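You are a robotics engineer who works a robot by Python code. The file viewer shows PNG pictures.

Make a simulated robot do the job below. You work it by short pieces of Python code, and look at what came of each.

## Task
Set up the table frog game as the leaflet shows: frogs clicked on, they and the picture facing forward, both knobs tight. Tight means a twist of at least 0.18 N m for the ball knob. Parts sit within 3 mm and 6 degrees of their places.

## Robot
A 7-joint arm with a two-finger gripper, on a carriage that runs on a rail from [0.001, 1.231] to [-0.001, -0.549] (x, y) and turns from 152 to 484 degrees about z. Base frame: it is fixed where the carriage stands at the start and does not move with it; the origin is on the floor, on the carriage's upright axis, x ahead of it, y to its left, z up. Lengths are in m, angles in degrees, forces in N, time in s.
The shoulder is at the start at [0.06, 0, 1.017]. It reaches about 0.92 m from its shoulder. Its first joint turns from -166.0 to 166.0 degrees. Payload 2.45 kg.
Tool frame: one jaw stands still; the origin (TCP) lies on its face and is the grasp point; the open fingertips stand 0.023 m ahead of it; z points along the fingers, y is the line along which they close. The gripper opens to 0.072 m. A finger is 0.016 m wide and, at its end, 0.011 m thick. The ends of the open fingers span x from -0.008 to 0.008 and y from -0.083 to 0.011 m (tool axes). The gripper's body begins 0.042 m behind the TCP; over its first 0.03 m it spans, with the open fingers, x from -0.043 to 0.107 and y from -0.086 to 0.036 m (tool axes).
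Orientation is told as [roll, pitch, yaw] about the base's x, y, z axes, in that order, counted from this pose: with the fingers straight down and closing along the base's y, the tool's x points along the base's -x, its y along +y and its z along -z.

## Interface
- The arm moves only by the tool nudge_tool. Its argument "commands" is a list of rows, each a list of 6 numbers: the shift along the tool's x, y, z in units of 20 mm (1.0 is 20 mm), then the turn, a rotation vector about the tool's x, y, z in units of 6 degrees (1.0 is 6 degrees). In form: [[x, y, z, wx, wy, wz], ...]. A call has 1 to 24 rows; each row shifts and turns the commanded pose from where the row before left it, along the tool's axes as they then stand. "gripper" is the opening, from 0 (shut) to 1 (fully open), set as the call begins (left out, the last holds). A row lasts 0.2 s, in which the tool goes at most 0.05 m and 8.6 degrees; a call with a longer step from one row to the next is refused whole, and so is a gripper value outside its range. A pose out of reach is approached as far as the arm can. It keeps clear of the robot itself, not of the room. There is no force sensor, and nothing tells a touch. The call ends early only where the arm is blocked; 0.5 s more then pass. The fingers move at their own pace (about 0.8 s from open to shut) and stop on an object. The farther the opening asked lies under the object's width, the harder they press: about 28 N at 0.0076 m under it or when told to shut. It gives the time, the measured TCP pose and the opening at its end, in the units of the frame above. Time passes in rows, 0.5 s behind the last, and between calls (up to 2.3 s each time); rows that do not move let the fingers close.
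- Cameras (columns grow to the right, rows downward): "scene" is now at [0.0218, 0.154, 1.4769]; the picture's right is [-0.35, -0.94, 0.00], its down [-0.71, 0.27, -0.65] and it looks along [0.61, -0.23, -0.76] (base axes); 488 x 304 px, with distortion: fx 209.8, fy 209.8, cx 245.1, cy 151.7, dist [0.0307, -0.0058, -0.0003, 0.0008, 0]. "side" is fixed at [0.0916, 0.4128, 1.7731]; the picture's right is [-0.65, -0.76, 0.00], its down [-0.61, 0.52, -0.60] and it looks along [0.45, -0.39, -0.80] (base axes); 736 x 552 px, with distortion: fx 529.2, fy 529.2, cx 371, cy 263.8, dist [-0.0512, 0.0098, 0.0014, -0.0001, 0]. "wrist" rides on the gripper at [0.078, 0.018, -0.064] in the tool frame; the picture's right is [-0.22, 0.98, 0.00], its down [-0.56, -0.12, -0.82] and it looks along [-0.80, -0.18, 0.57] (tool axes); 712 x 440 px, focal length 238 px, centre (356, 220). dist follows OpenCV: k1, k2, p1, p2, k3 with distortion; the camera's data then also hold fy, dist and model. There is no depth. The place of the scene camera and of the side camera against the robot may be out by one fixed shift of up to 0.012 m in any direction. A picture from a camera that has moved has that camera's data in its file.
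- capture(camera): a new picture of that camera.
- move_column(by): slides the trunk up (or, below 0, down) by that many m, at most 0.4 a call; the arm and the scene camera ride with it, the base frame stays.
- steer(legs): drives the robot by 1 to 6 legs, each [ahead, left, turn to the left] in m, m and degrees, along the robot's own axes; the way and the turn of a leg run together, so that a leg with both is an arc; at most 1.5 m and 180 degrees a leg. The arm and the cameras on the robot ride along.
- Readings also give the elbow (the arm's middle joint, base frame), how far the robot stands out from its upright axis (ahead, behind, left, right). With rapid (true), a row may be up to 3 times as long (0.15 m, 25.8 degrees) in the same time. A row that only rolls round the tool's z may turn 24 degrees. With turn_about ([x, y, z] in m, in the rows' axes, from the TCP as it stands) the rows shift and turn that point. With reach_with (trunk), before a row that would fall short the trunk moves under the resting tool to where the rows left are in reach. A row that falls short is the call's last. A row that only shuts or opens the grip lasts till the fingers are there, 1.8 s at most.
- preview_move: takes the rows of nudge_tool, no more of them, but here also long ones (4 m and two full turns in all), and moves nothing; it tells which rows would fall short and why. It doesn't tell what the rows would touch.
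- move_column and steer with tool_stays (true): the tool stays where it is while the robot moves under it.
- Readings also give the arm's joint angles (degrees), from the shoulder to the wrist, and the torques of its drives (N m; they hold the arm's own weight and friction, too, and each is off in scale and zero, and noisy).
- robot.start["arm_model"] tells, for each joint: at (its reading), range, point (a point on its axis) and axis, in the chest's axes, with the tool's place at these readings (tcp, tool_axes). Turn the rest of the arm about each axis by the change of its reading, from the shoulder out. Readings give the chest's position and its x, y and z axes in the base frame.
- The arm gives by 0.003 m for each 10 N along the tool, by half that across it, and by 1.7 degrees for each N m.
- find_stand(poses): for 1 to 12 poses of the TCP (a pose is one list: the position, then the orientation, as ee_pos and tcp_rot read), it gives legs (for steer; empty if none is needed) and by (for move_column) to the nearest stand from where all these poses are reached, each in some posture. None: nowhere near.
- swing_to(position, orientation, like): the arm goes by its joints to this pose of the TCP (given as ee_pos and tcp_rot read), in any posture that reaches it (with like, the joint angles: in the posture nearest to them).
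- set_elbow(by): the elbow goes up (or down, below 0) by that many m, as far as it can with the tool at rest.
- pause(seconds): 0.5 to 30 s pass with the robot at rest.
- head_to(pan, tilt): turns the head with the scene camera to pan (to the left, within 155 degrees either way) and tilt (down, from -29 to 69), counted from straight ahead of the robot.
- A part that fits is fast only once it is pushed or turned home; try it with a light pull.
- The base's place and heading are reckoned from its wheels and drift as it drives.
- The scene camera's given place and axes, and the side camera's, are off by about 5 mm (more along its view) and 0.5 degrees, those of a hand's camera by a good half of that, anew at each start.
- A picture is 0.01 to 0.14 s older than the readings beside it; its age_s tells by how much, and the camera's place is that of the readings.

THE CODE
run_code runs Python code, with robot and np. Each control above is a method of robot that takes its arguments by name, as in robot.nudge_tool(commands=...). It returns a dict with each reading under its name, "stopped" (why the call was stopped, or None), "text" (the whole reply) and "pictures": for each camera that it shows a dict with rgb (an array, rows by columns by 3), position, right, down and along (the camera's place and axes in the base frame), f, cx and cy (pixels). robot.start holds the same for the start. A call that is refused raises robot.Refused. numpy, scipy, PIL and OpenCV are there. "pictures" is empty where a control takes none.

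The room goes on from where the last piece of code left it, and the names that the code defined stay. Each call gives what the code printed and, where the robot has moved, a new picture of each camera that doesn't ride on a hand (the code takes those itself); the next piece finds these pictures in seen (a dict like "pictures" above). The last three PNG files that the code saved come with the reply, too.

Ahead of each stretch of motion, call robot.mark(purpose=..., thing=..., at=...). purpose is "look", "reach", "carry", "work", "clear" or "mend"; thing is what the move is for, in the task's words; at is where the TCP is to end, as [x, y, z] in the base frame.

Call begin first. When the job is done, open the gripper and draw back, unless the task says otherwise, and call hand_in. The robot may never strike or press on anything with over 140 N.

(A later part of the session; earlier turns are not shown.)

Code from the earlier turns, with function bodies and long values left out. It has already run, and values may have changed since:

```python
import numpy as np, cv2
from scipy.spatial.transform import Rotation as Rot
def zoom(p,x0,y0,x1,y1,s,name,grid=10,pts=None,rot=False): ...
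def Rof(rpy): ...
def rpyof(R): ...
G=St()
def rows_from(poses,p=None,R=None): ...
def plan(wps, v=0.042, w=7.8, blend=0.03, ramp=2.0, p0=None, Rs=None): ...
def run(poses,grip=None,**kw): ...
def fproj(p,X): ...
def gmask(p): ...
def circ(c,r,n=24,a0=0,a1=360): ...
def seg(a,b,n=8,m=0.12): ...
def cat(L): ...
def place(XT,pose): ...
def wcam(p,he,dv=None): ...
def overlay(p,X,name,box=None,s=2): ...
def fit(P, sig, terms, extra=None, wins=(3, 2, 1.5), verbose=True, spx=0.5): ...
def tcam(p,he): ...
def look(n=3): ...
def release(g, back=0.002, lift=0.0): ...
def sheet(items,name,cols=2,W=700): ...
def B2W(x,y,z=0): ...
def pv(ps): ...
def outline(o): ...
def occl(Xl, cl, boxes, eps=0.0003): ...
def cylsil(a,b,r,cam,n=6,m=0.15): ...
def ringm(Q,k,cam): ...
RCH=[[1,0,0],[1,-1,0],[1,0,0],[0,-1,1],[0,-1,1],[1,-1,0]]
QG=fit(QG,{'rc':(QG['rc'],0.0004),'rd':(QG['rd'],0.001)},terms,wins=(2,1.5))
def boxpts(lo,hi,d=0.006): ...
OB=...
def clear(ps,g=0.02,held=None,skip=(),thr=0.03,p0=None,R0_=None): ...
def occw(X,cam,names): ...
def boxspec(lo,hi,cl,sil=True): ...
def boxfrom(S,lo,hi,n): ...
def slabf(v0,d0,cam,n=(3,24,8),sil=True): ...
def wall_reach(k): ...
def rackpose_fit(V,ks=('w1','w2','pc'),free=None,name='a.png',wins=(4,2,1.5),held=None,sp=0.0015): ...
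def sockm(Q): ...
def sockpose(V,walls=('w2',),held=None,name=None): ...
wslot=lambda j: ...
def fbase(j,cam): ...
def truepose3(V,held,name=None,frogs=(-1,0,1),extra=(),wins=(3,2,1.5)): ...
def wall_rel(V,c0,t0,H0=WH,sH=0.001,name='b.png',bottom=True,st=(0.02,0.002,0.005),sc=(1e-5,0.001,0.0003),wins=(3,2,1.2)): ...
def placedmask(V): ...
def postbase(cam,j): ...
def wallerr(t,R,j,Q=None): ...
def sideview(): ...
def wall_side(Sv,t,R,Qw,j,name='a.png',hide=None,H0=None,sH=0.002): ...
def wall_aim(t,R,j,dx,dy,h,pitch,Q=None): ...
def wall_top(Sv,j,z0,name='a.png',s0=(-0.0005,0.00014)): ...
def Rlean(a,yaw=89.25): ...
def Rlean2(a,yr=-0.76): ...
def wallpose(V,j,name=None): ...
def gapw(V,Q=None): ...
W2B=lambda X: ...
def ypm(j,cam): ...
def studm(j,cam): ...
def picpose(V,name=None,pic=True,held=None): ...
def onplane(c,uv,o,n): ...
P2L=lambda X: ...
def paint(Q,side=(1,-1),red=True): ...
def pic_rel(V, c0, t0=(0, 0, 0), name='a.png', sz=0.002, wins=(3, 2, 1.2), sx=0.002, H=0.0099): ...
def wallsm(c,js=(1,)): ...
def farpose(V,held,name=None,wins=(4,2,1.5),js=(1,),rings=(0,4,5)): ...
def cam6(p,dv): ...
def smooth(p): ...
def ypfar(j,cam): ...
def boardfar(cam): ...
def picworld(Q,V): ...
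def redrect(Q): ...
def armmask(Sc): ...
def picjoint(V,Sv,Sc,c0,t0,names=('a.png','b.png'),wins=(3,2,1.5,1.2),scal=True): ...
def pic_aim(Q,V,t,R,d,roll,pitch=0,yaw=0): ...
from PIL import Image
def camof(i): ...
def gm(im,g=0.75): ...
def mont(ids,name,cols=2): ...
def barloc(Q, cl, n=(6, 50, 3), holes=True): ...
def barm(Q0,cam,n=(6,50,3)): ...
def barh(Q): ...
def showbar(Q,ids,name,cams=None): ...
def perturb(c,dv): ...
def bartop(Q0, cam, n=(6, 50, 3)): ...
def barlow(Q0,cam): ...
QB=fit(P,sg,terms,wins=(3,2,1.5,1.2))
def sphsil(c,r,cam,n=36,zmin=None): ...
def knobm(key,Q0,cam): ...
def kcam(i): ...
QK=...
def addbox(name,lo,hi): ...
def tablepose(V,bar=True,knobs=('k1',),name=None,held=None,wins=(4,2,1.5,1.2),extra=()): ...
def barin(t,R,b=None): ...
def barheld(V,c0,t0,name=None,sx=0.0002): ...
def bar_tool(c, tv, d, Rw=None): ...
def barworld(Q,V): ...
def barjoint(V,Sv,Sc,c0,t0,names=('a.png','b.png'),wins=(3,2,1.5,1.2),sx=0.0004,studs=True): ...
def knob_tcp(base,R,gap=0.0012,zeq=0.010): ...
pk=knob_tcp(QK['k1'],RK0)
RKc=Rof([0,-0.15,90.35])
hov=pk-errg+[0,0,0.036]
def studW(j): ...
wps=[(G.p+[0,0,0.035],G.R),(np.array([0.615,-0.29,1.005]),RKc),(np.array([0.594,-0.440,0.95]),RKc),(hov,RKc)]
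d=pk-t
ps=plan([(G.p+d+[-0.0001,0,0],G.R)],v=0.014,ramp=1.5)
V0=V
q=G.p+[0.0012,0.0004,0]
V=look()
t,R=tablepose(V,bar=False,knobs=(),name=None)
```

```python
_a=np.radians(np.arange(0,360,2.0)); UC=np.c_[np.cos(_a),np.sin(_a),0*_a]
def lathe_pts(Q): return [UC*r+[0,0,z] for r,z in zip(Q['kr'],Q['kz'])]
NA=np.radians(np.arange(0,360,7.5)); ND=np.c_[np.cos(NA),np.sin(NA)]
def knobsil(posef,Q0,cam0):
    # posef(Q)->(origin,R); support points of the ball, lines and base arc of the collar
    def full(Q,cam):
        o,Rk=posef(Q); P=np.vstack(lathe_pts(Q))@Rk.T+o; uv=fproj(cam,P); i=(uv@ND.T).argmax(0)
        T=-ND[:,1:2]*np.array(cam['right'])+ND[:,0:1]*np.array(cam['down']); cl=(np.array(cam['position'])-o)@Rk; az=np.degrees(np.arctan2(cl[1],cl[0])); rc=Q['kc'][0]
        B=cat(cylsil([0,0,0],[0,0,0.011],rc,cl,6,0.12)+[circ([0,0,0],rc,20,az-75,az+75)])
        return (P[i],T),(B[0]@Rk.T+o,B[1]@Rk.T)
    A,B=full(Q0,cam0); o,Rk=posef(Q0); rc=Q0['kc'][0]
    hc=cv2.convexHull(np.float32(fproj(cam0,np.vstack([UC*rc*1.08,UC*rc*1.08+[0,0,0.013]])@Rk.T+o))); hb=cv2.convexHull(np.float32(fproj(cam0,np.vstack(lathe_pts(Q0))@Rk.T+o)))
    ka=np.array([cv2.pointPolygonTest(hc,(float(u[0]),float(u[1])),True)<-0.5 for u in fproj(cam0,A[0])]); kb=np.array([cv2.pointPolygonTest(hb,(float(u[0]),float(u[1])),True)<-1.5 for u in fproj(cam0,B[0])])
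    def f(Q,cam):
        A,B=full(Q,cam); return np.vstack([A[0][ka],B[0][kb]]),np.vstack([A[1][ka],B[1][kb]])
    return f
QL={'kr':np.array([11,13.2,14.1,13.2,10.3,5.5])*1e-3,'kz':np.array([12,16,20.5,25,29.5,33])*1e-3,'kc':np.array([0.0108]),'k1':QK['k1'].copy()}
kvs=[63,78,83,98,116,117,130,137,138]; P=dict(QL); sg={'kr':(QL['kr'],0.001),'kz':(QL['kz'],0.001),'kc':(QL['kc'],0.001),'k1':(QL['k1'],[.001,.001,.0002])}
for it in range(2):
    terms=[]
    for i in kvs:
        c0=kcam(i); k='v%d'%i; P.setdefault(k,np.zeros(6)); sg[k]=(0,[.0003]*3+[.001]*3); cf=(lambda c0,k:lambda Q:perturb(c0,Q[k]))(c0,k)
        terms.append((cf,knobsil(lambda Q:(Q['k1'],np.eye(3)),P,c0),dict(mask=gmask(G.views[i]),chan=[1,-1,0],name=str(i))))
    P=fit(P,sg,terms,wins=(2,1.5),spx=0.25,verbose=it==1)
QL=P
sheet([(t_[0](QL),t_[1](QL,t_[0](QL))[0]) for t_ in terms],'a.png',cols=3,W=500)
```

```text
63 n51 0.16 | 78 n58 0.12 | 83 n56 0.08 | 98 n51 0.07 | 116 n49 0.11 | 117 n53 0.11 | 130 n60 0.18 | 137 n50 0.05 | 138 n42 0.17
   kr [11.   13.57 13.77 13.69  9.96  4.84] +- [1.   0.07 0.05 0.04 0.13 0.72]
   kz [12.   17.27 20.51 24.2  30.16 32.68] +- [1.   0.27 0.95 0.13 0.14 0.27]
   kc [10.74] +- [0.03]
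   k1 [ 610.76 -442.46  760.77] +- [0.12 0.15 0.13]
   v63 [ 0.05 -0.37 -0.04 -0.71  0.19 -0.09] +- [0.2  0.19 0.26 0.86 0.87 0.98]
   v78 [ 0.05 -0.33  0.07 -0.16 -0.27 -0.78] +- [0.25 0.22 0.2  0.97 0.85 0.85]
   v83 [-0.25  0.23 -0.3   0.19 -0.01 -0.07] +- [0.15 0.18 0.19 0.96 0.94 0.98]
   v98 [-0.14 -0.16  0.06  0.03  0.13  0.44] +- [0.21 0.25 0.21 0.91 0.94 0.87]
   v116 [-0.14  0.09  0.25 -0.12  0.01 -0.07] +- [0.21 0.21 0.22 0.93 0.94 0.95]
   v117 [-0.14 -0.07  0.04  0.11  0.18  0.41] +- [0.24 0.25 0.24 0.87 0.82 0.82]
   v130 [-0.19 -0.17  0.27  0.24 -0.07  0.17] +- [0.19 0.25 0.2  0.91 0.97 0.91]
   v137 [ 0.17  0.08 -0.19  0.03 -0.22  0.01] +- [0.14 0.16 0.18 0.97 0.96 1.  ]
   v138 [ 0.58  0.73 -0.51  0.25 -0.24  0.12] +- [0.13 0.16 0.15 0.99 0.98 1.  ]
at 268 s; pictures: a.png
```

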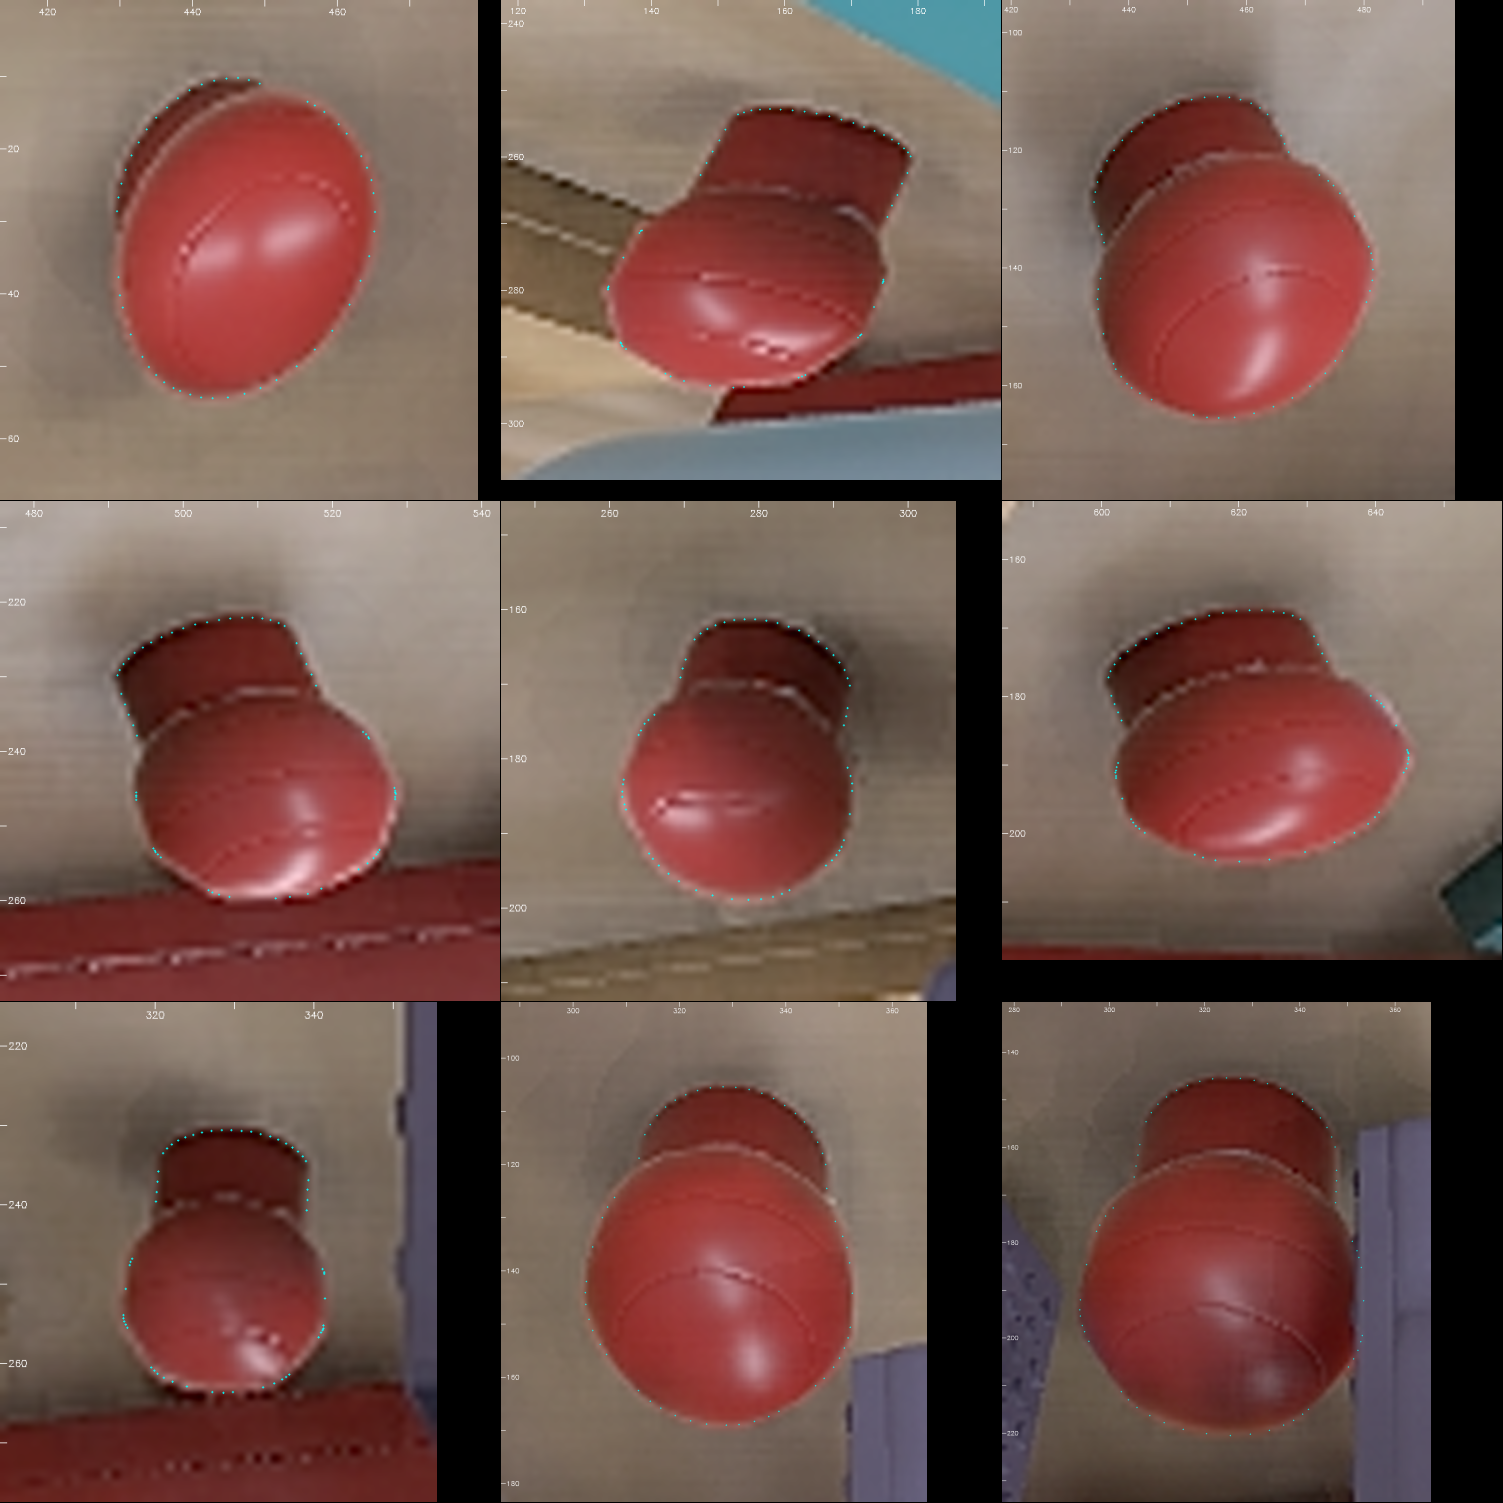

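```python
KL={'kr':QL['kr'].copy(),'kz':QL['kz'].copy(),'kc':QL['kc'].copy()}; KL['kr'][1:4]=0.01366
RKn=np.diag([1.,-1,-1])
def kpose(Q): 
    Rr=Rot.from_rotvec(np.r_[Q['t'],0]).as_matrix()@RKn; return Q['c']-Rr@[0,0,0.0207],Rr
def kmask(V):
    m=np.zeros((440,712),np.uint8); cv2.fillPoly(m,[np.int32([[349,153],[376,149],[387,175],[398,285],[349,285]])],1); return m>0
def knobheld(V,c0,t0=(0,0),name=None,sc=(0.001,0.001,0.001),st=(0.02,0.03),verbose=True):
    cam=tcam(V,G.he); P=dict(KL); P['c']=np.array(c0,float); P['t']=np.array(t0,float)
    for it in range(2):
        terms=[(lambda Q:cam,knobsil(kpose,P,cam),dict(mask=kmask(V),chan=[1,-0.7,-0.3],name='knob'))]
        P=fit(P,{'c':(c0,sc),'t':(t0,st)},terms,wins=(3,2) if it==0 else (1.5,1.2),spx=0.25,verbose=verbose and it==1)
    if name: overlay(cam,terms[0][1](P,cam)[0],name,'auto')
    if verbose: print('base in tool mm',(kpose(P)[0]*1e3).round(2),'tilt deg',np.degrees(P['t']).round(2))
    return P
Q138=knobheld(V0,[0,-0.015,0.0098],st=(0.003,0.003))
Q139=knobheld(V,[0.0005,-0.0134,0.0098],name='a.png')
Q139b=knobheld(V,[0.0005,-0.0134,0.0098],st=(0.003,0.003))
```

```text
knob n53 0.08
   c [  0.94 -14.56   8.89] +- [0.11 0.07 0.11]
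   t [-1.8  -1.35] +- [2.46 2.78]
base in tool mm [  0.92 -14.52  29.59] tilt deg [-0.1  -0.08]
knob n47 0.08
   c [  1.75 -13.27   8.77] +- [0.3  0.16 0.22]
   t [ 4.11 -2.36] +- [ 6.99 11.6 ]
base in tool mm [  1.7  -13.35  29.47] tilt deg [ 0.24 -0.14]
knob n47 0.06
   c [  1.67 -13.32   8.83] +- [0.12 0.07 0.12]
   t [0.8  0.25] +- [2.43 2.79]
base in tool mm [  1.67 -13.33  29.53] tilt deg [0.05 0.01]
at 268 s; pictures: a.png
```

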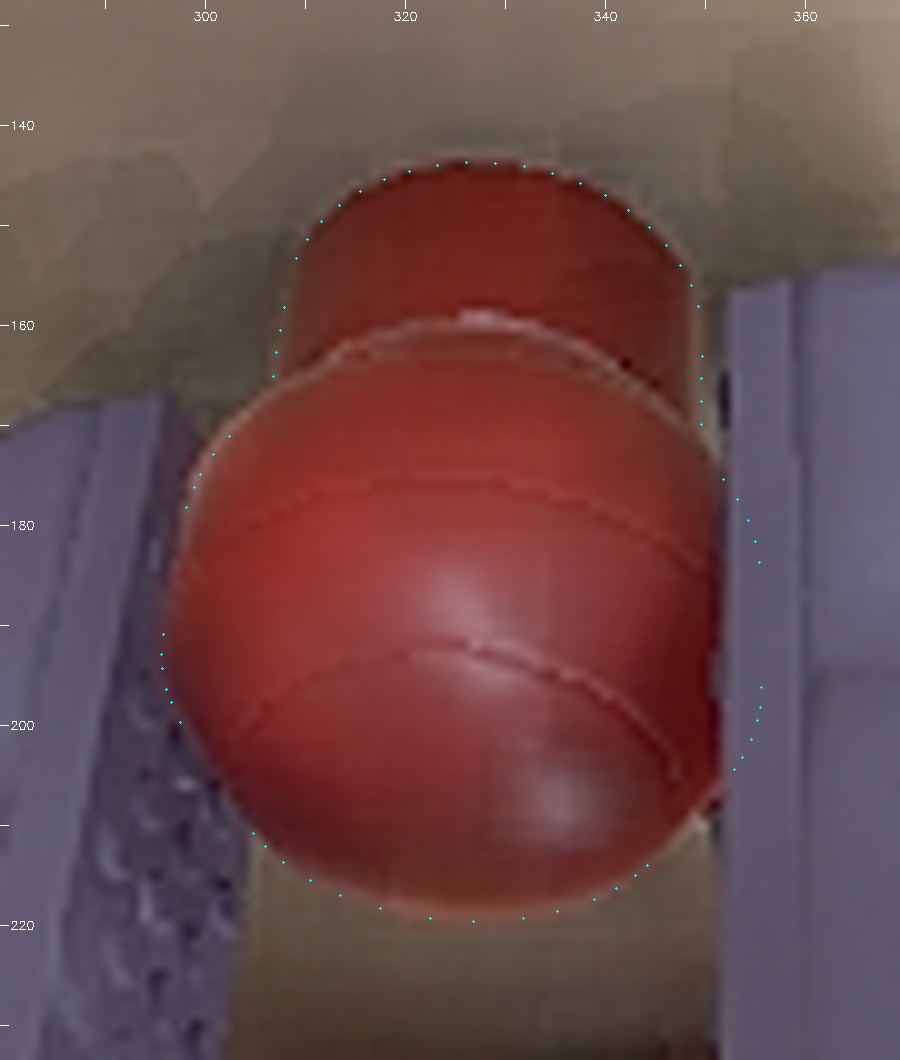

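```python
G.kb=np.array([0.0012,-0.0135,0.0300])
Rs=Rof([0,0,140]); ts=studW(-1)+[0,0,0.020]-Rs@G.kb; print(ts)
errs=np.array([-0.001,-0.0005,0.0]); Rsc=Rof([0,-0.1,140.2])
heldK=boxpts([-0.014,-0.028,-0.004],[0.015,0,0.030])
OB.pop('knob1',None)
p0=G.p.copy()
wps=[(p0+[-0.002,-0.003,0.05],G.R),(np.array([0.60,-0.443,0.965]),G.R),(np.array([0.645,-0.40,1.04]),Rof([0,-0.1,118])),(ts-errs+[-0.003,-0.003,0.012],Rsc),(ts-errs,Rsc)]
ps=plan(wps,blend=0.04,v=0.04); print(len(ps)); clear(ps,0.027,held=heldK,thr=0.03); pv(ps)
def orbit(p,R,c,dyaw,step,dz=0.0,ease=True):
    # poses that turn the tool about the vertical through tool point c (clockwise from above for dyaw>0)
    n=int(np.ceil(abs(dyaw)/step)); w=np.ones(n)
    if ease and n>3: n+=1; w=np.ones(n); w[0]=w[-1]=0.5
    a=np.cumsum(w)/w.sum(); C=p+R@c; out=[]
    for u in a:
        Rr=R@Rot.from_euler('z',dyaw*u,degrees=True).as_matrix(); out.append((C+R@[0,0,dz*u]-Rr@c,Rr))
    return out
pp=[(p0+[0,0,0.25],G.R),(ts-[0,0,0.025],Rs)]+orbit(ts-[0,0,0.025],Rs,G.kb,330,24)
print(robot.preview_move(commands=rows_from(pp))['text'])
```

```text
[ 0.69435333 -0.36004671  1.02670454]
14
clear: fingers-rack 17mm@0, held-studR 20mm@13, body-topbar 22mm@0, body-ypR 27mm@0, body-wallR 27mm@0, body-board 28mm@0, held-rack 28mm@0, fingers-studR 28mm@13, held-topbar 29mm@13
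every row is in reach
every row is in reach
at 268 s; pictures: scene, side
```

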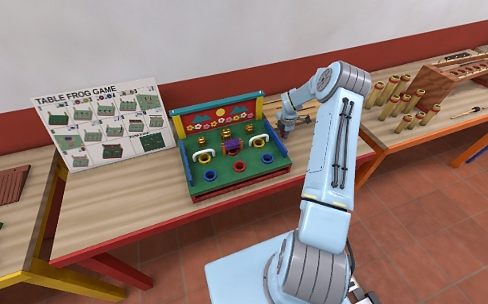

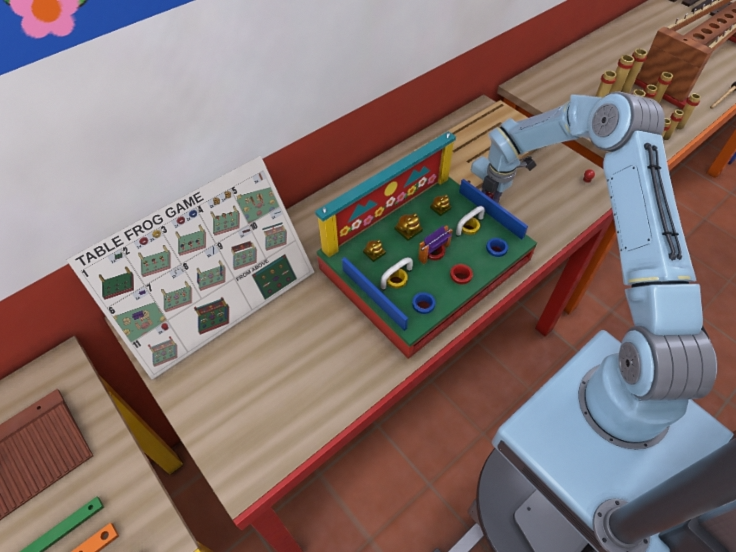

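```python
robot.mark(purpose='carry',thing='ball knob',at=(ts-[0,0,0.022]).tolist())
r=run(ps)
V=look(); Image.fromarray(cv2.resize(gm(V['rgb']),None,fx=2,fy=2,interpolation=cv2.INTER_CUBIC)).save('w.png')
Qh=knobheld(V,[0.0012,-0.0135,0.0093])
zoom(gm(V['rgb']),250,60,420,240,7,'a.png');
```

```text
t 271.6 cmd [ 0.6954 -0.3595  1.0267] [  0.   -0.1 140.2] ee [0.6939, -0.3602, 1.0274] [0.3, 0.2, 139.7] d(mm) [-1.5 -0.7  0.7] grip 0.0266 stop None
   q [28.3, 52.7, 31.7, 54.0, -53.9, 94.5, -171.0] tau [-0.48, -27.64, 3.42, -7.72, 0.16, -0.13, 0.09] chest z 1.0174
view 140 tool by cam [ 0.6928 -0.3581  1.027 ] [  0.19   0.31 139.78] d(mm) [-2.5  1.4  0.3]
knob n42 0.11
   c [  2.14 -13.13   8.58] +- [0.3  0.18 0.24]
   t [ 13.83 -18.68] +- [ 7.72 10.82]
base in tool mm [  1.75 -13.41  29.28] tilt deg [ 0.79 -1.07]
at 272 s; pictures: scene, side, w.png, a.png
```

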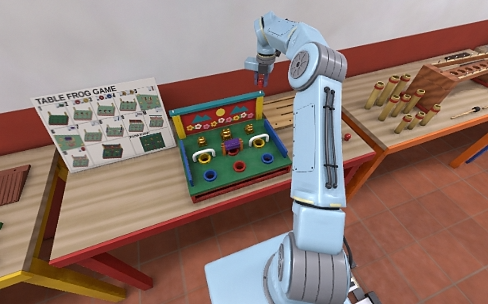

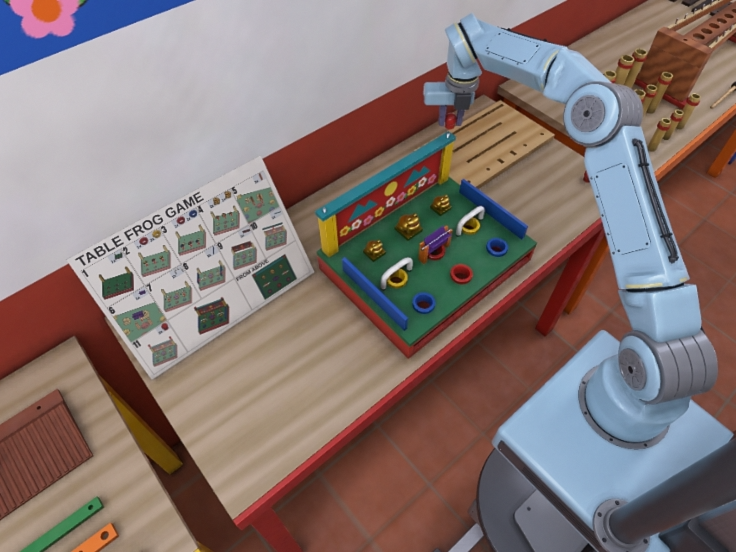

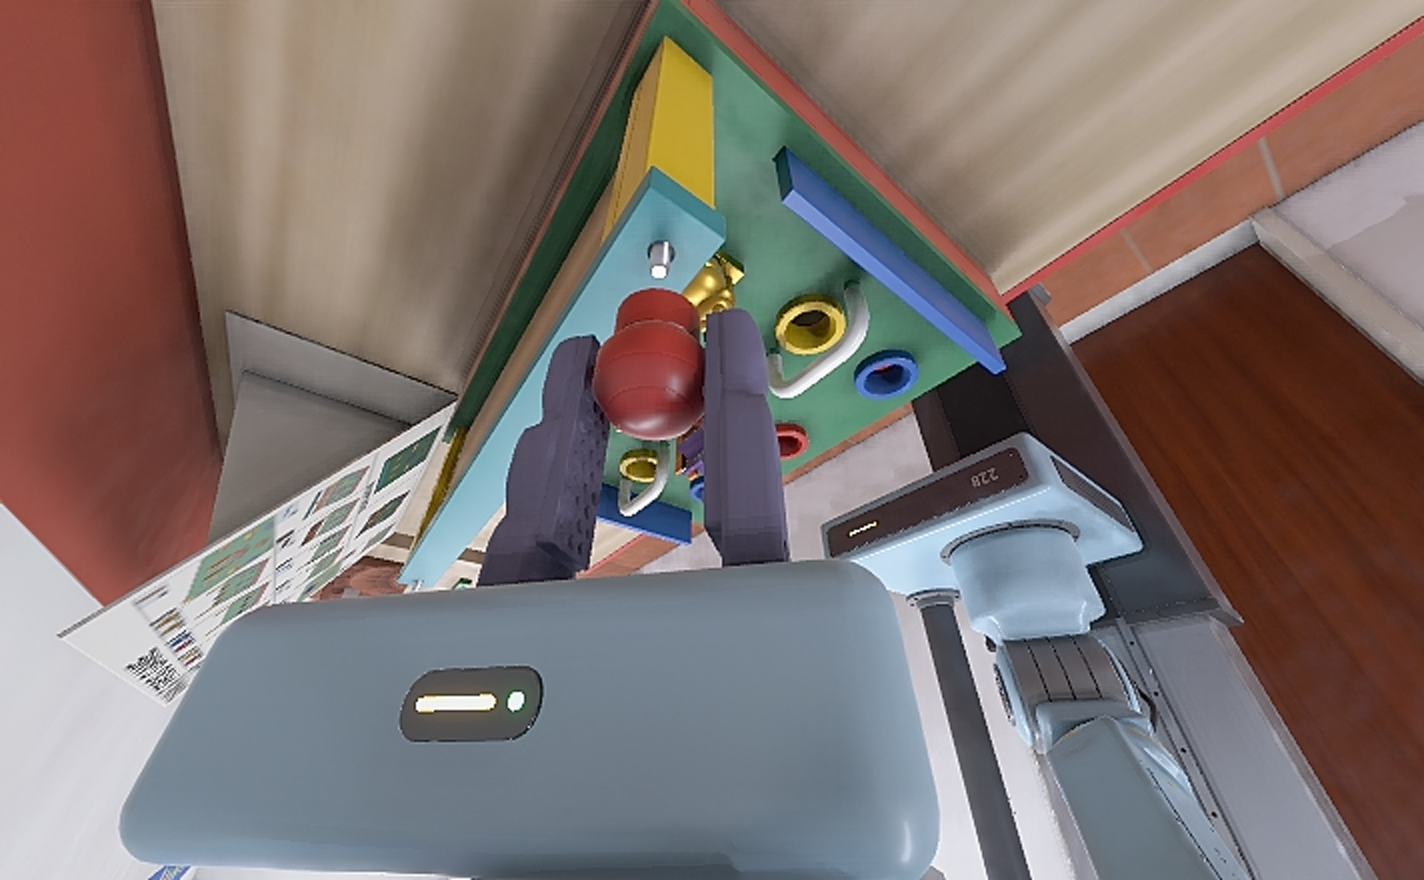

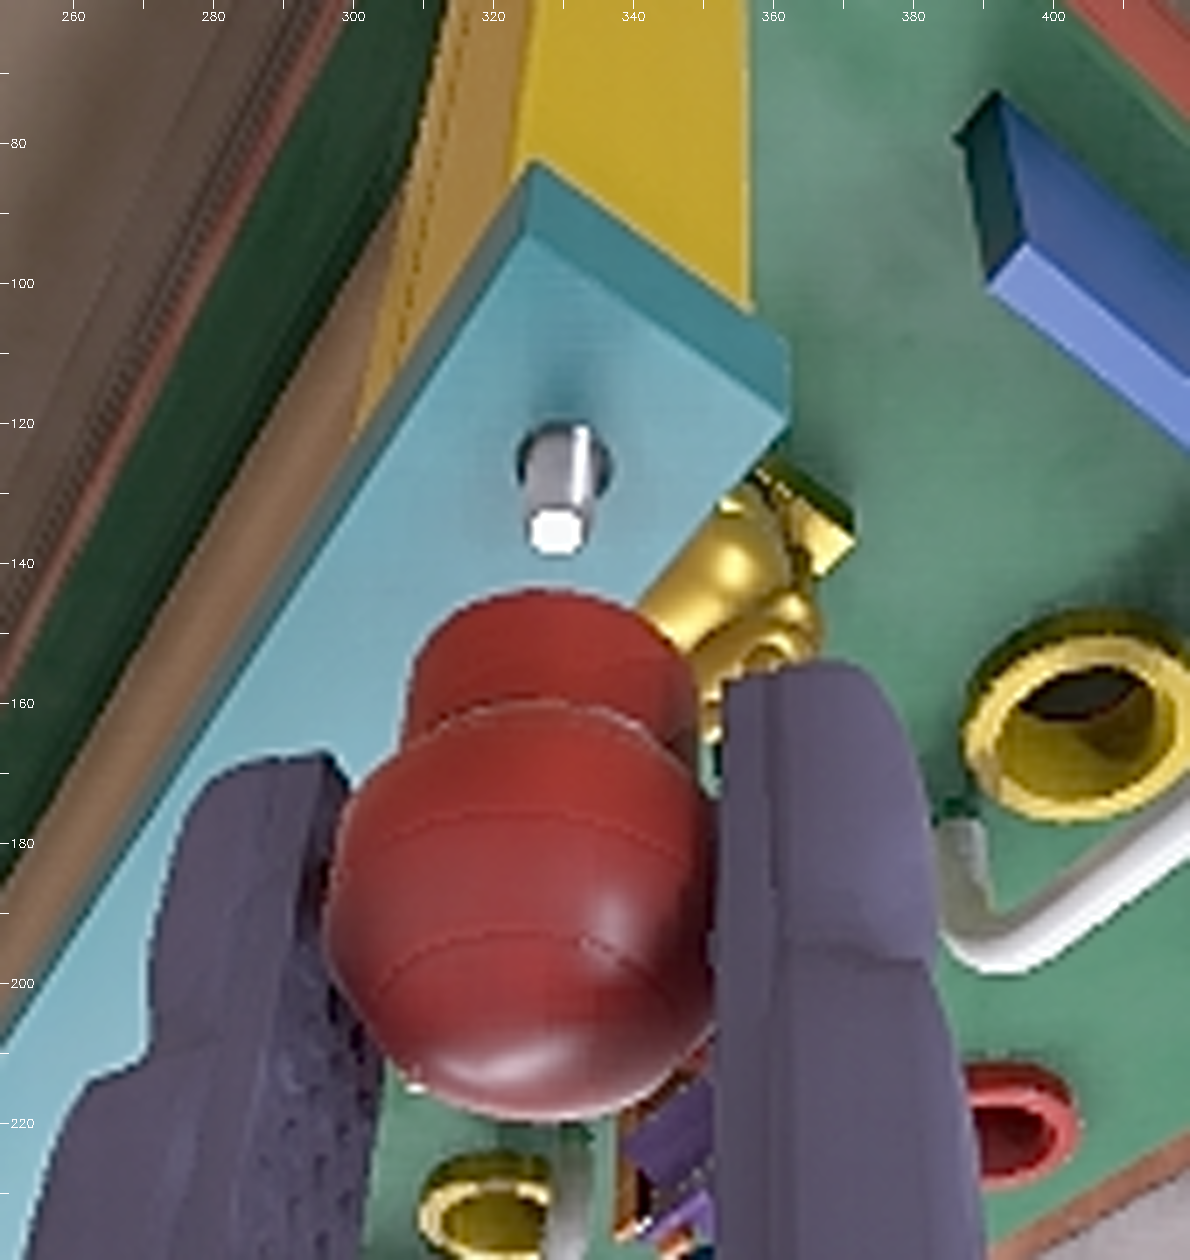

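```python
def knobmask(V,Qh,grow=3):
    cam=tcam(V,G.he); o,Rk=kpose(Qh); P=np.vstack(lathe_pts(KL)+[UC*KL['kc'][0]])@Rk.T+o; m=np.zeros((440,712),np.uint8)
    cv2.fillConvexPoly(m,cv2.convexHull(np.int32(fproj(cam,P).round())),1); return cv2.dilate(m,np.ones((2*grow+1,2*grow+1)))>0
G.tb=np.array([0.0,0.0,0.0,0.0])   # bar offset on the studs: dx, dy, dz, yaw
def topbar_pose(tb): return np.r_[B2W(0.1548+tb[0],tb[1],0.1253+tb[2]),G.bp[3]+tb[3]]
def studpose(V,j,Qh,name=None,stud=True,free=True,wins=(4,2,1.5,1.2),far=True,quiet_=False):
    cf=lambda Q:wcam(V,G.he,Q['v']); c=wcam(V,G.he); m=gmask(V)|(knobmask(V,Qh) if Qh is not None else False); K=lambda XT:(lambda Q,c:XT); hw,hl,th,yh,rh=QB['bd']
    bp_=topbar_pose(G.tb); cl=Rot.from_euler('z',-bp_[3]).apply(c['position']-bp_[:3]); lo,hi=[-hw,-hl,0],[hw,hl,th]; S=boxspec(lo,hi,cl,sil=False)
    BX=boxfrom([s for s in S if s[0]!=1],lo,hi,(10,2,4)); L=[]
    for ax,a1,s1,a2,s2 in S:
        if ax==1:
            x=(lo,hi)[s1][0]; z=(lo,hi)[s2][2]; L+=[seg([x,j*hl,z],[x,j*(hl-0.06),z],24,0.04),seg([x,j*(hl-0.06),z],[x,-j*hl,z],30,0.02)]
    BX=cat([BX]+L)
    terms=[(cf,lambda Q,c:place(BX,topbar_pose(Q['tb'])),dict(mask=m,name='bar',w=0.8))]
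    s0=studW(j); cp=c['position']; v=cp-s0; az=np.degrees(np.arctan2(v[1],v[0]))
    if stud:
        HL=cat([circ([0,j*yh,th],rh,5,az-100,az-45),circ([0,j*yh,th],rh,5,az+45,az+100)]); terms.append((cf,lambda Q,c:place(HL,topbar_pose(Q['tb'])),dict(mask=m,name='hole',chan=[0,1,0],w=0.5)))
        def sm(Q,c):
            r_,rt,dz=Q['sr']; return cat(cylsil(s0+[0,0,-0.0075],s0+[0,0,-0.001],r_,cp,5,0.05)+[circ(s0+[0,0,dz],rt,16)])
        terms.append((cf,sm,dict(mask=m,name='stud',chan=[1,0,0],w=1.0)))
    boxes=[([0.1548-hw-.002,-hl-.002,0.123],[0.1548+hw+.002,hl+.002,0.139]),([0.149,-0.172,-0.01],[0.161,0.172,0.126])]+[([0.140,min(k*.160,k*.192),-0.01],[0.170,max(k*.160,k*.192),0.126]) for k in(1,-1)]
    cb=W2B(cp)
    def vis(XT,bx): f=occl(np.array([W2B(x) for x in XT[0]]),cb,bx); return XT[0][f],XT[1][f]
    if far:
        T_=[(vis(ypfar(j,c),boxes[:2]),dict(mask=m,name='yp',w=0.6)),(vis(wallsm(c,(j,)),boxes),dict(mask=m,name='wall',w=0.4)),(vis(outline(G.o),boxes),dict(mask=m|placedmask(V),name='outl',chan=[-1,1,0],w=0.4))]
        for k in range(6): T_.append((vis(ringm(QG,k,c),boxes),dict(mask=m|placedmask(V),chan=RCH[k],name='r%d'%k,w=0.4)))
        terms+=[(cf,K(XT),o) for XT,o in T_ if len(XT[0])]
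    sg={'v':(0,[.0015]*3+[.0025]*3),'tb':(G.tb,[.0006,.0006,.0002,.003] if free else [1e-5]*4),'sr':(G.sr,[.0003,.0003,.0003] if free else [1e-5]*3)}
    Q=fit({'v':np.zeros(6),'tb':G.tb,'sr':G.sr},sg,terms,wins=wins,spx=0.35,verbose=not quiet_); c=cf(Q); V['true']=c; t,R=c['tool']
    print('true tool',t.round(4),rpyof(R).round(2),'err vs cmd mm',((t-G.p)*1e3).round(2))
    if name:
        X=np.vstack([tm[1](Q,c)[0] for tm in terms]); overlay(c,X,name); zoom(gm(V['rgb']),270,70,390,200,9,'z'+name,pts=[u for u in fproj(c,X) if np.abs(u).max()<2000])
    st=R.T@(s0-t); print('stud tip in tool mm',(st*1e3).round(2))
    return Q,t,R,st
G.sr=np.array([0.003,0.0023,0.0])
Qs,t,R,st=studpose(V,-1,Q139b,'a.png')
print('knob base - stud tip (world mm)',((t+R@G.kb-studW(-1))*1e3).round(2))
```

```text
bar n117 0.19 | hole n5 0.36 | stud n21 0.11 | yp n36 0.22 | wall n56 0.09 | outl n32 0.06 | r0 n7 0.16 | r1 n0 0.00 | r2 n17 0.09 | r3 n26 0.12 | r4 n0 0.00 | r5 n13 0.31
   v [-0.63 -0.09 -0.01 -0.93 -1.01 -2.79] +- [0.12 0.21 0.28 1.09 0.76 0.69]
   tb [-0.12  0.47 -0.03 -0.7 ] +- [0.18 0.17 0.19 0.88]
   sr [ 2.88  2.05 -0.14] +- [0.12 0.06 0.26]
true tool [ 0.6928 -0.3599  1.0271] [  0.2    0.26 139.67] err vs cmd mm [-2.58 -0.32  0.35]
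stud tip in tool mm [  2.21 -14.57  50.31]
knob base - stud tip (world mm) [-1.49 -0.05 20.31]
at 272 s; pictures: a.png, za.png
```

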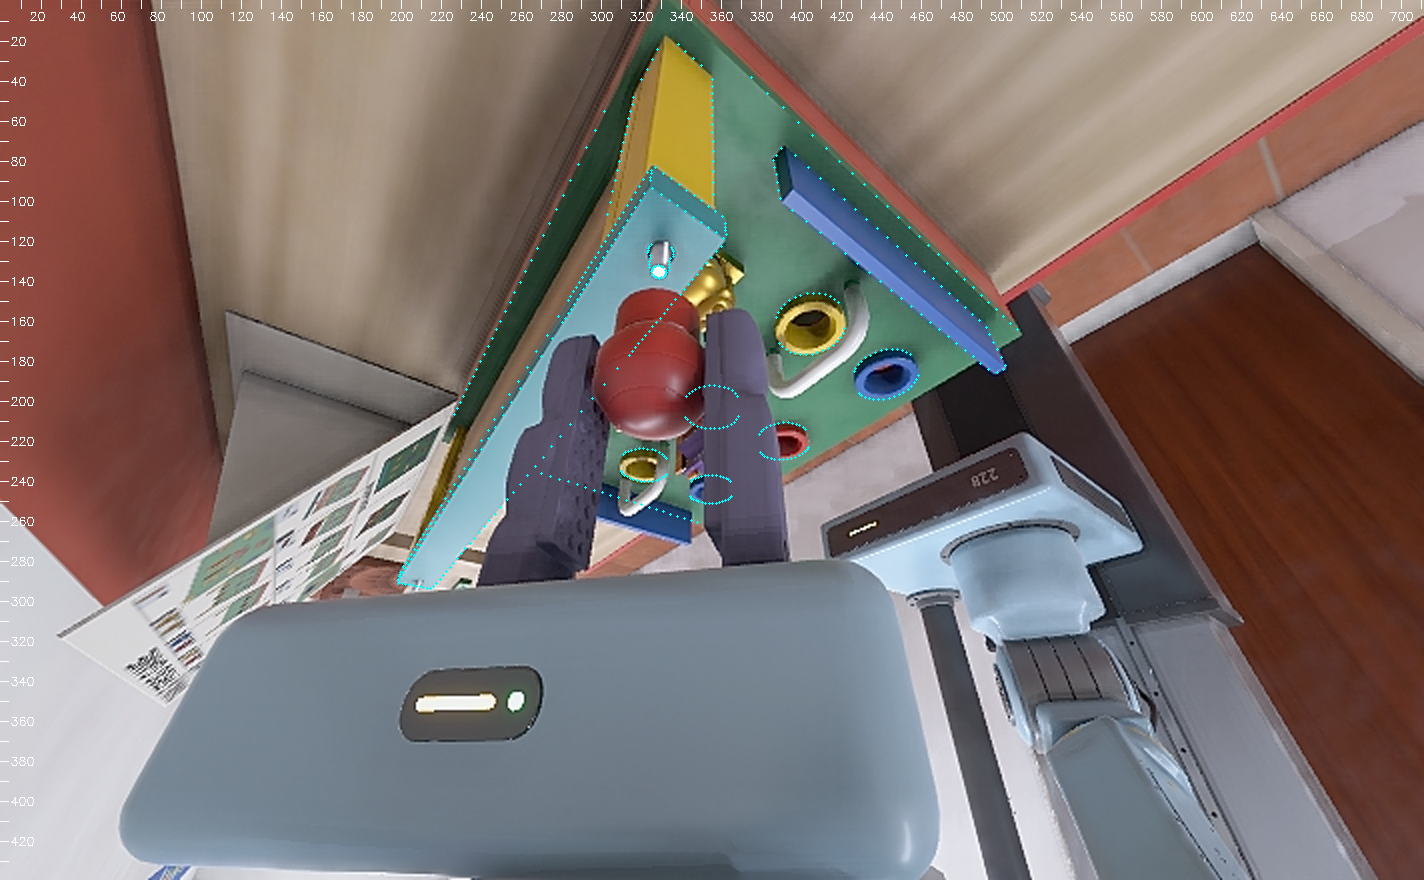

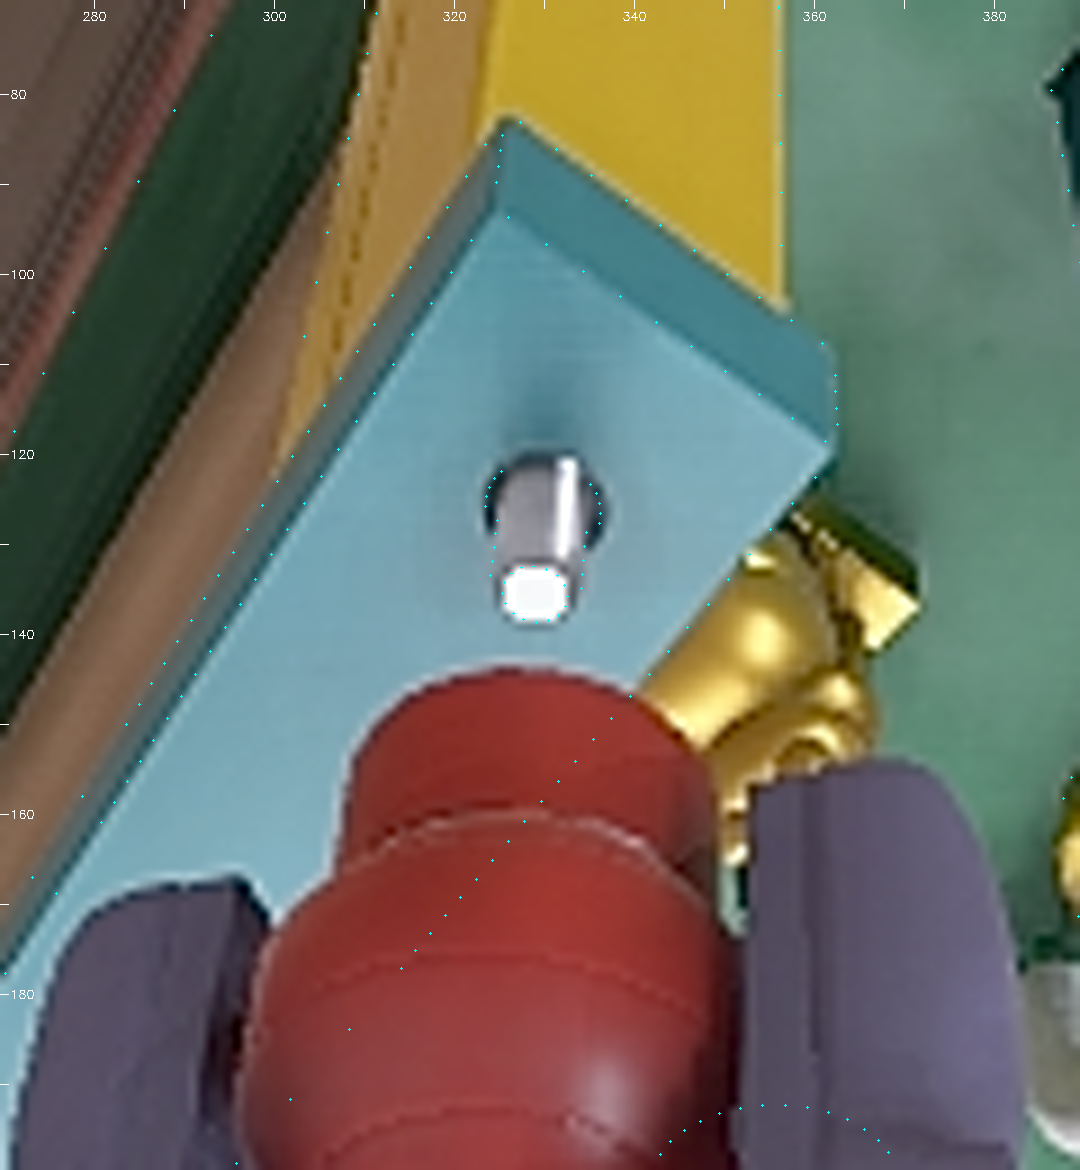

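```python
G.tb=Qs['tb']; G.sr=Qs['sr']
p0=G.p.copy()
r=run([(p0+np.array(d)*1e-3,G.R.copy()) for d in [(0.5,0,-3),(1.1,0,-9),(1.3,0,-15),(1.3,0,-18.3)]])
V=look(); Qs,t,R,st=studpose(V,-1,Q139b,'a.png',stud=False,free=False,quiet_=True)
print('knob base - stud tip (world mm)',((t+R@G.kb-studW(-1))*1e3).round(2))
def taus(n=12):
    out=[]
    for _ in range(n):
        x=robot.capture(camera='scene')
        if 'joint torques' in x: out.append(x['joint torques'])
    return np.array(out)
T=taus(6); print(T)
```

```text
t 272.6 cmd [ 0.6967 -0.3595  1.0084] [  0.   -0.1 140.2] ee [0.6959, -0.3595, 1.0095] [0.3, 0.2, 139.6] d(mm) [-0.8  0.   1.1] grip 0.0266 stop None
   q [28.6, 53.7, 31.8, 55.6, -53.3, 91.5, -169.1] tau [-0.59, -28.03, 3.76, -7.44, 0.15, -0.08, 0.11] chest z 1.0174
view 141 tool by cam [ 0.6941 -0.3584  1.0093] [  0.09   0.24 139.69] d(mm) [-2.6  1.1  0.9]
true tool [ 0.6943 -0.3599  1.0079] [  0.17   0.26 139.67] err vs cmd mm [-2.4  -0.34 -0.53]
stud tip in tool mm [  1.16 -13.54  31.14]
knob base - stud tip (world mm) [ 0.   -0.05  1.14]
[]
at 273 s; pictures: scene, side, a.png, za.png
```

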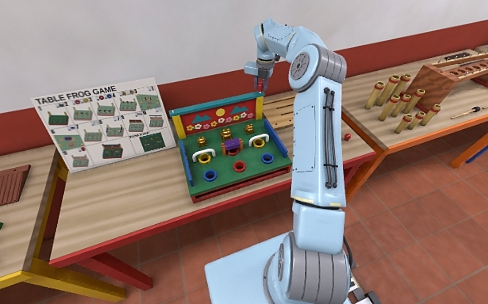

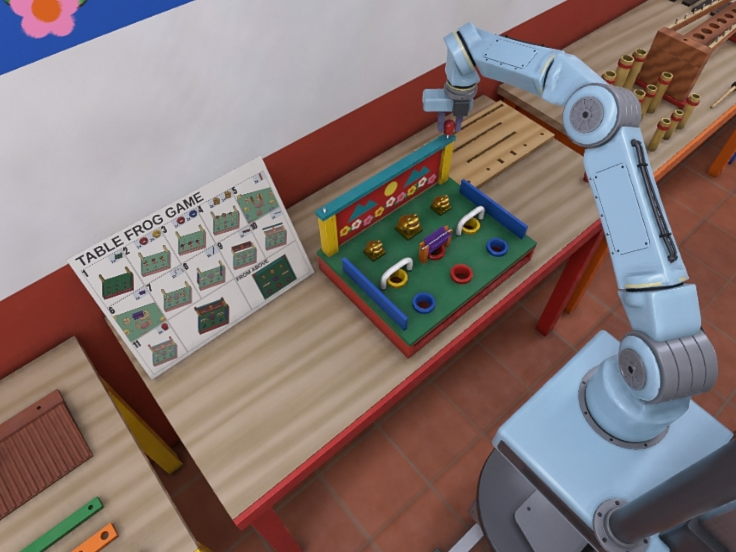

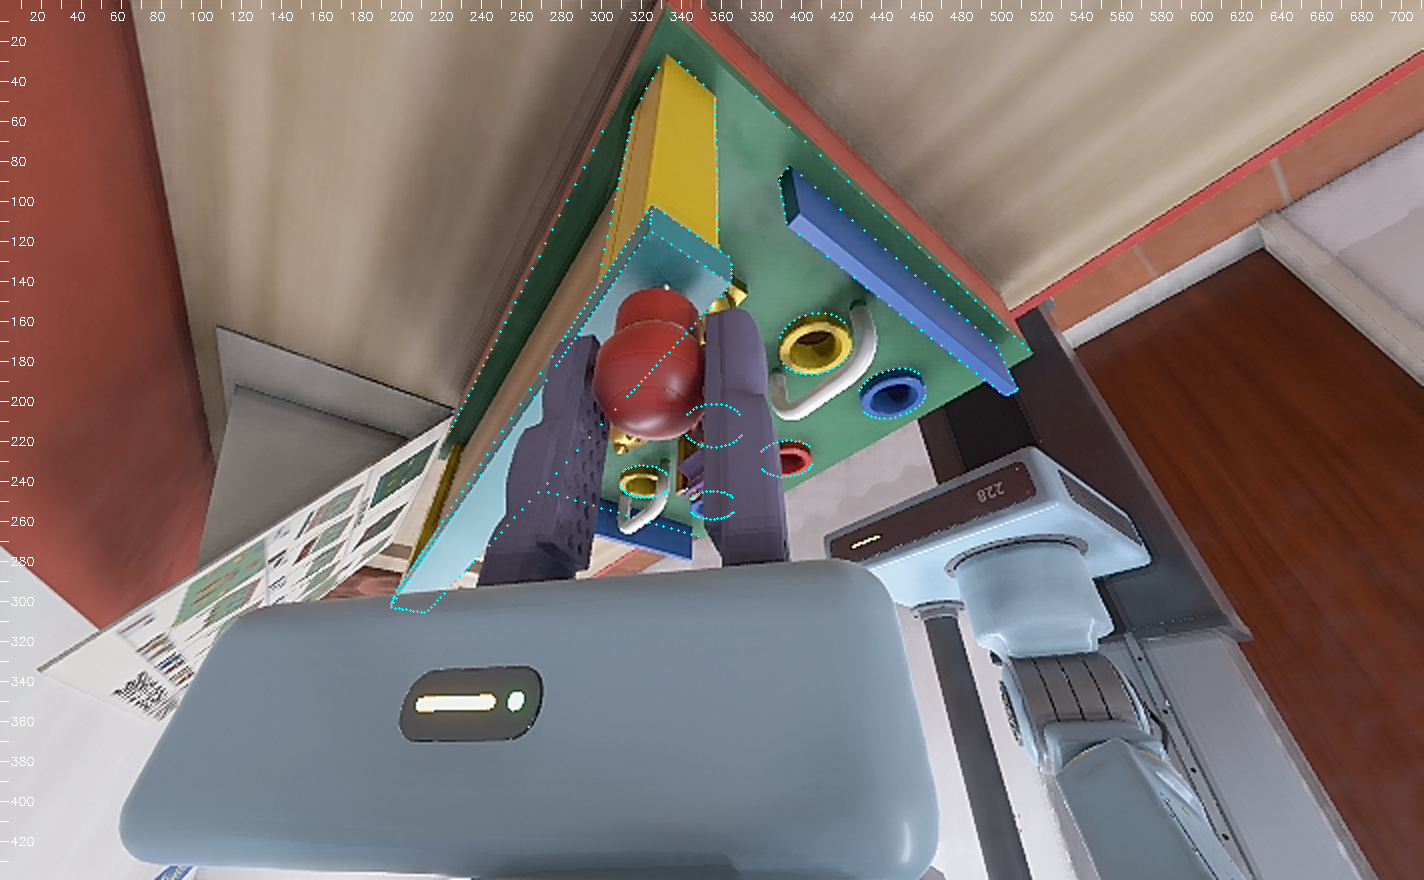

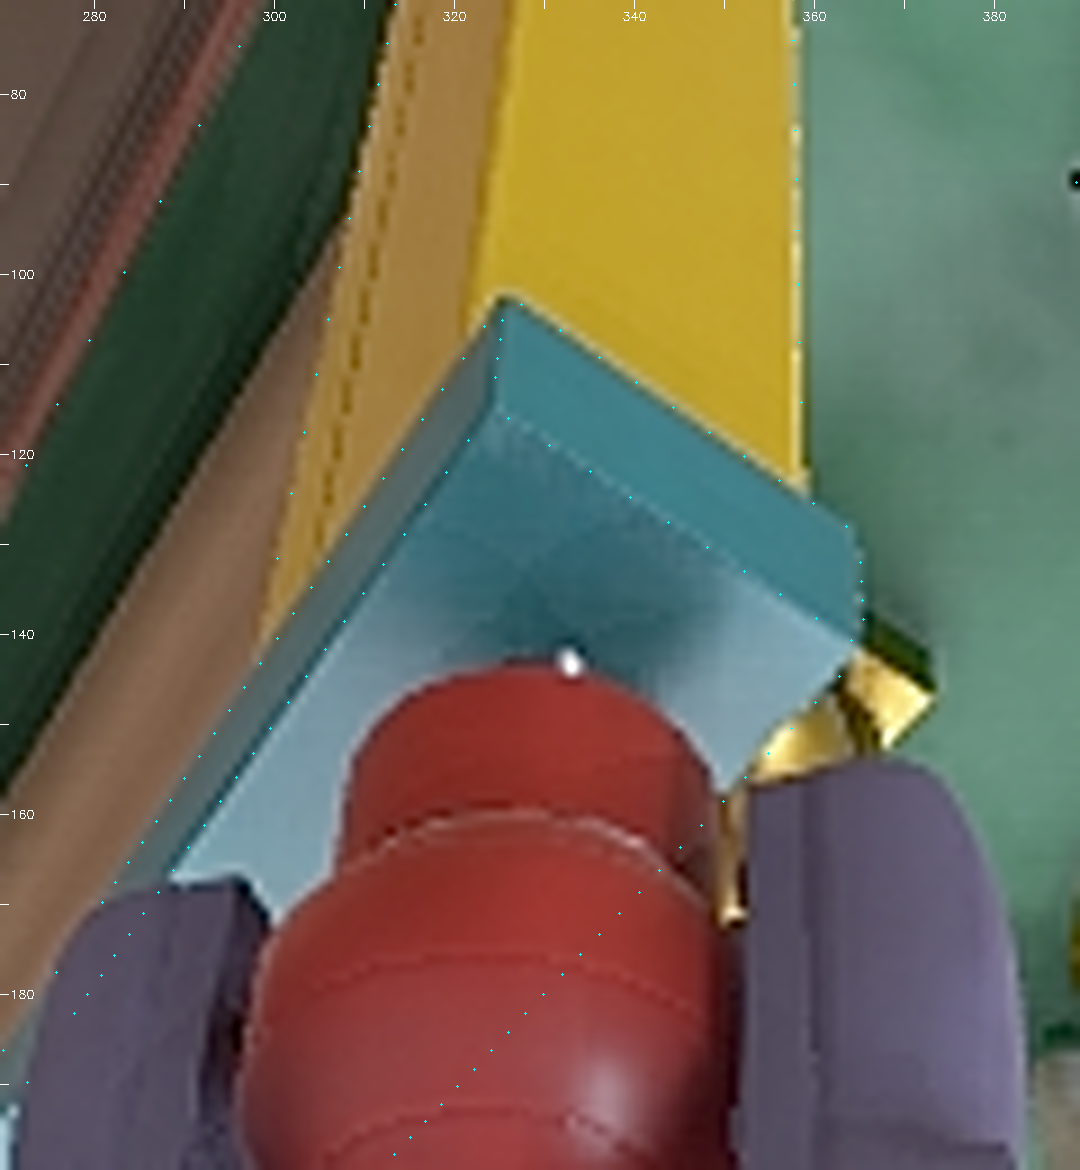

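```python
p0=G.p.copy()
r=run([(p0+np.array(d)*1e-3,G.R.copy()) for d in [(0,0,-2),(0,0,-4.0)]])
def kstate(j,name=None,c0=(0.0017,-0.0133,0.0088),st=(0.02,0.03)):
    global V,Qh,t,R
    V=look(); Qh=knobheld(V,c0,verbose=False,st=st); Qs,t,R,s=studpose(V,j,Qh,name,stud=False,free=False,quiet_=True)
    b=kpose(Qh)[0]; b=b+np.array([-0.0005,-0.0002,0.0005])
    e=t+R@b-studW(j); print('knob c',(Qh['c']*1e3).round(2),'tilt',np.degrees(Qh['t']).round(1),'| base - stud tip (world mm)',(e*1e3).round(2),'gap to bar %.2f'%((e[2]+0.1465-0.1253-QB['bd'][2])*1e3))
    return e
e=kstate(-1)
```

```text
t 273.4 cmd [ 0.6967 -0.3595  1.0044] [  0.   -0.1 140.2] ee [0.6951, -0.3592, 1.004] [0.3, 0.2, 139.6] d(mm) [-1.6  0.3 -0.4] grip 0.0266 stop None
   q [28.7, 53.8, 31.8, 56.0, -53.2, 90.8, -168.7] tau [-0.19, -27.79, 3.51, -7.18, 0.18, -0.17, 0.1] chest z 1.0174
view 142 tool by cam [ 0.6947 -0.3592  1.0059] [  0.17   0.22 139.72] d(mm) [-1.9  0.3  1.4]
true tool [ 0.694  -0.3598  1.004 ] [  0.16   0.28 139.64] err vs cmd mm [-2.61 -0.22 -0.37]
stud tip in tool mm [  1.4  -13.56  27.3 ]
knob c [  2.36 -13.03   8.49] tilt [ 0.7 -1.1] | base - stud tip (world mm) [-0.01 -0.11 -2.38] gap to bar 7.43
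at 273 s; pictures: scene, side
```

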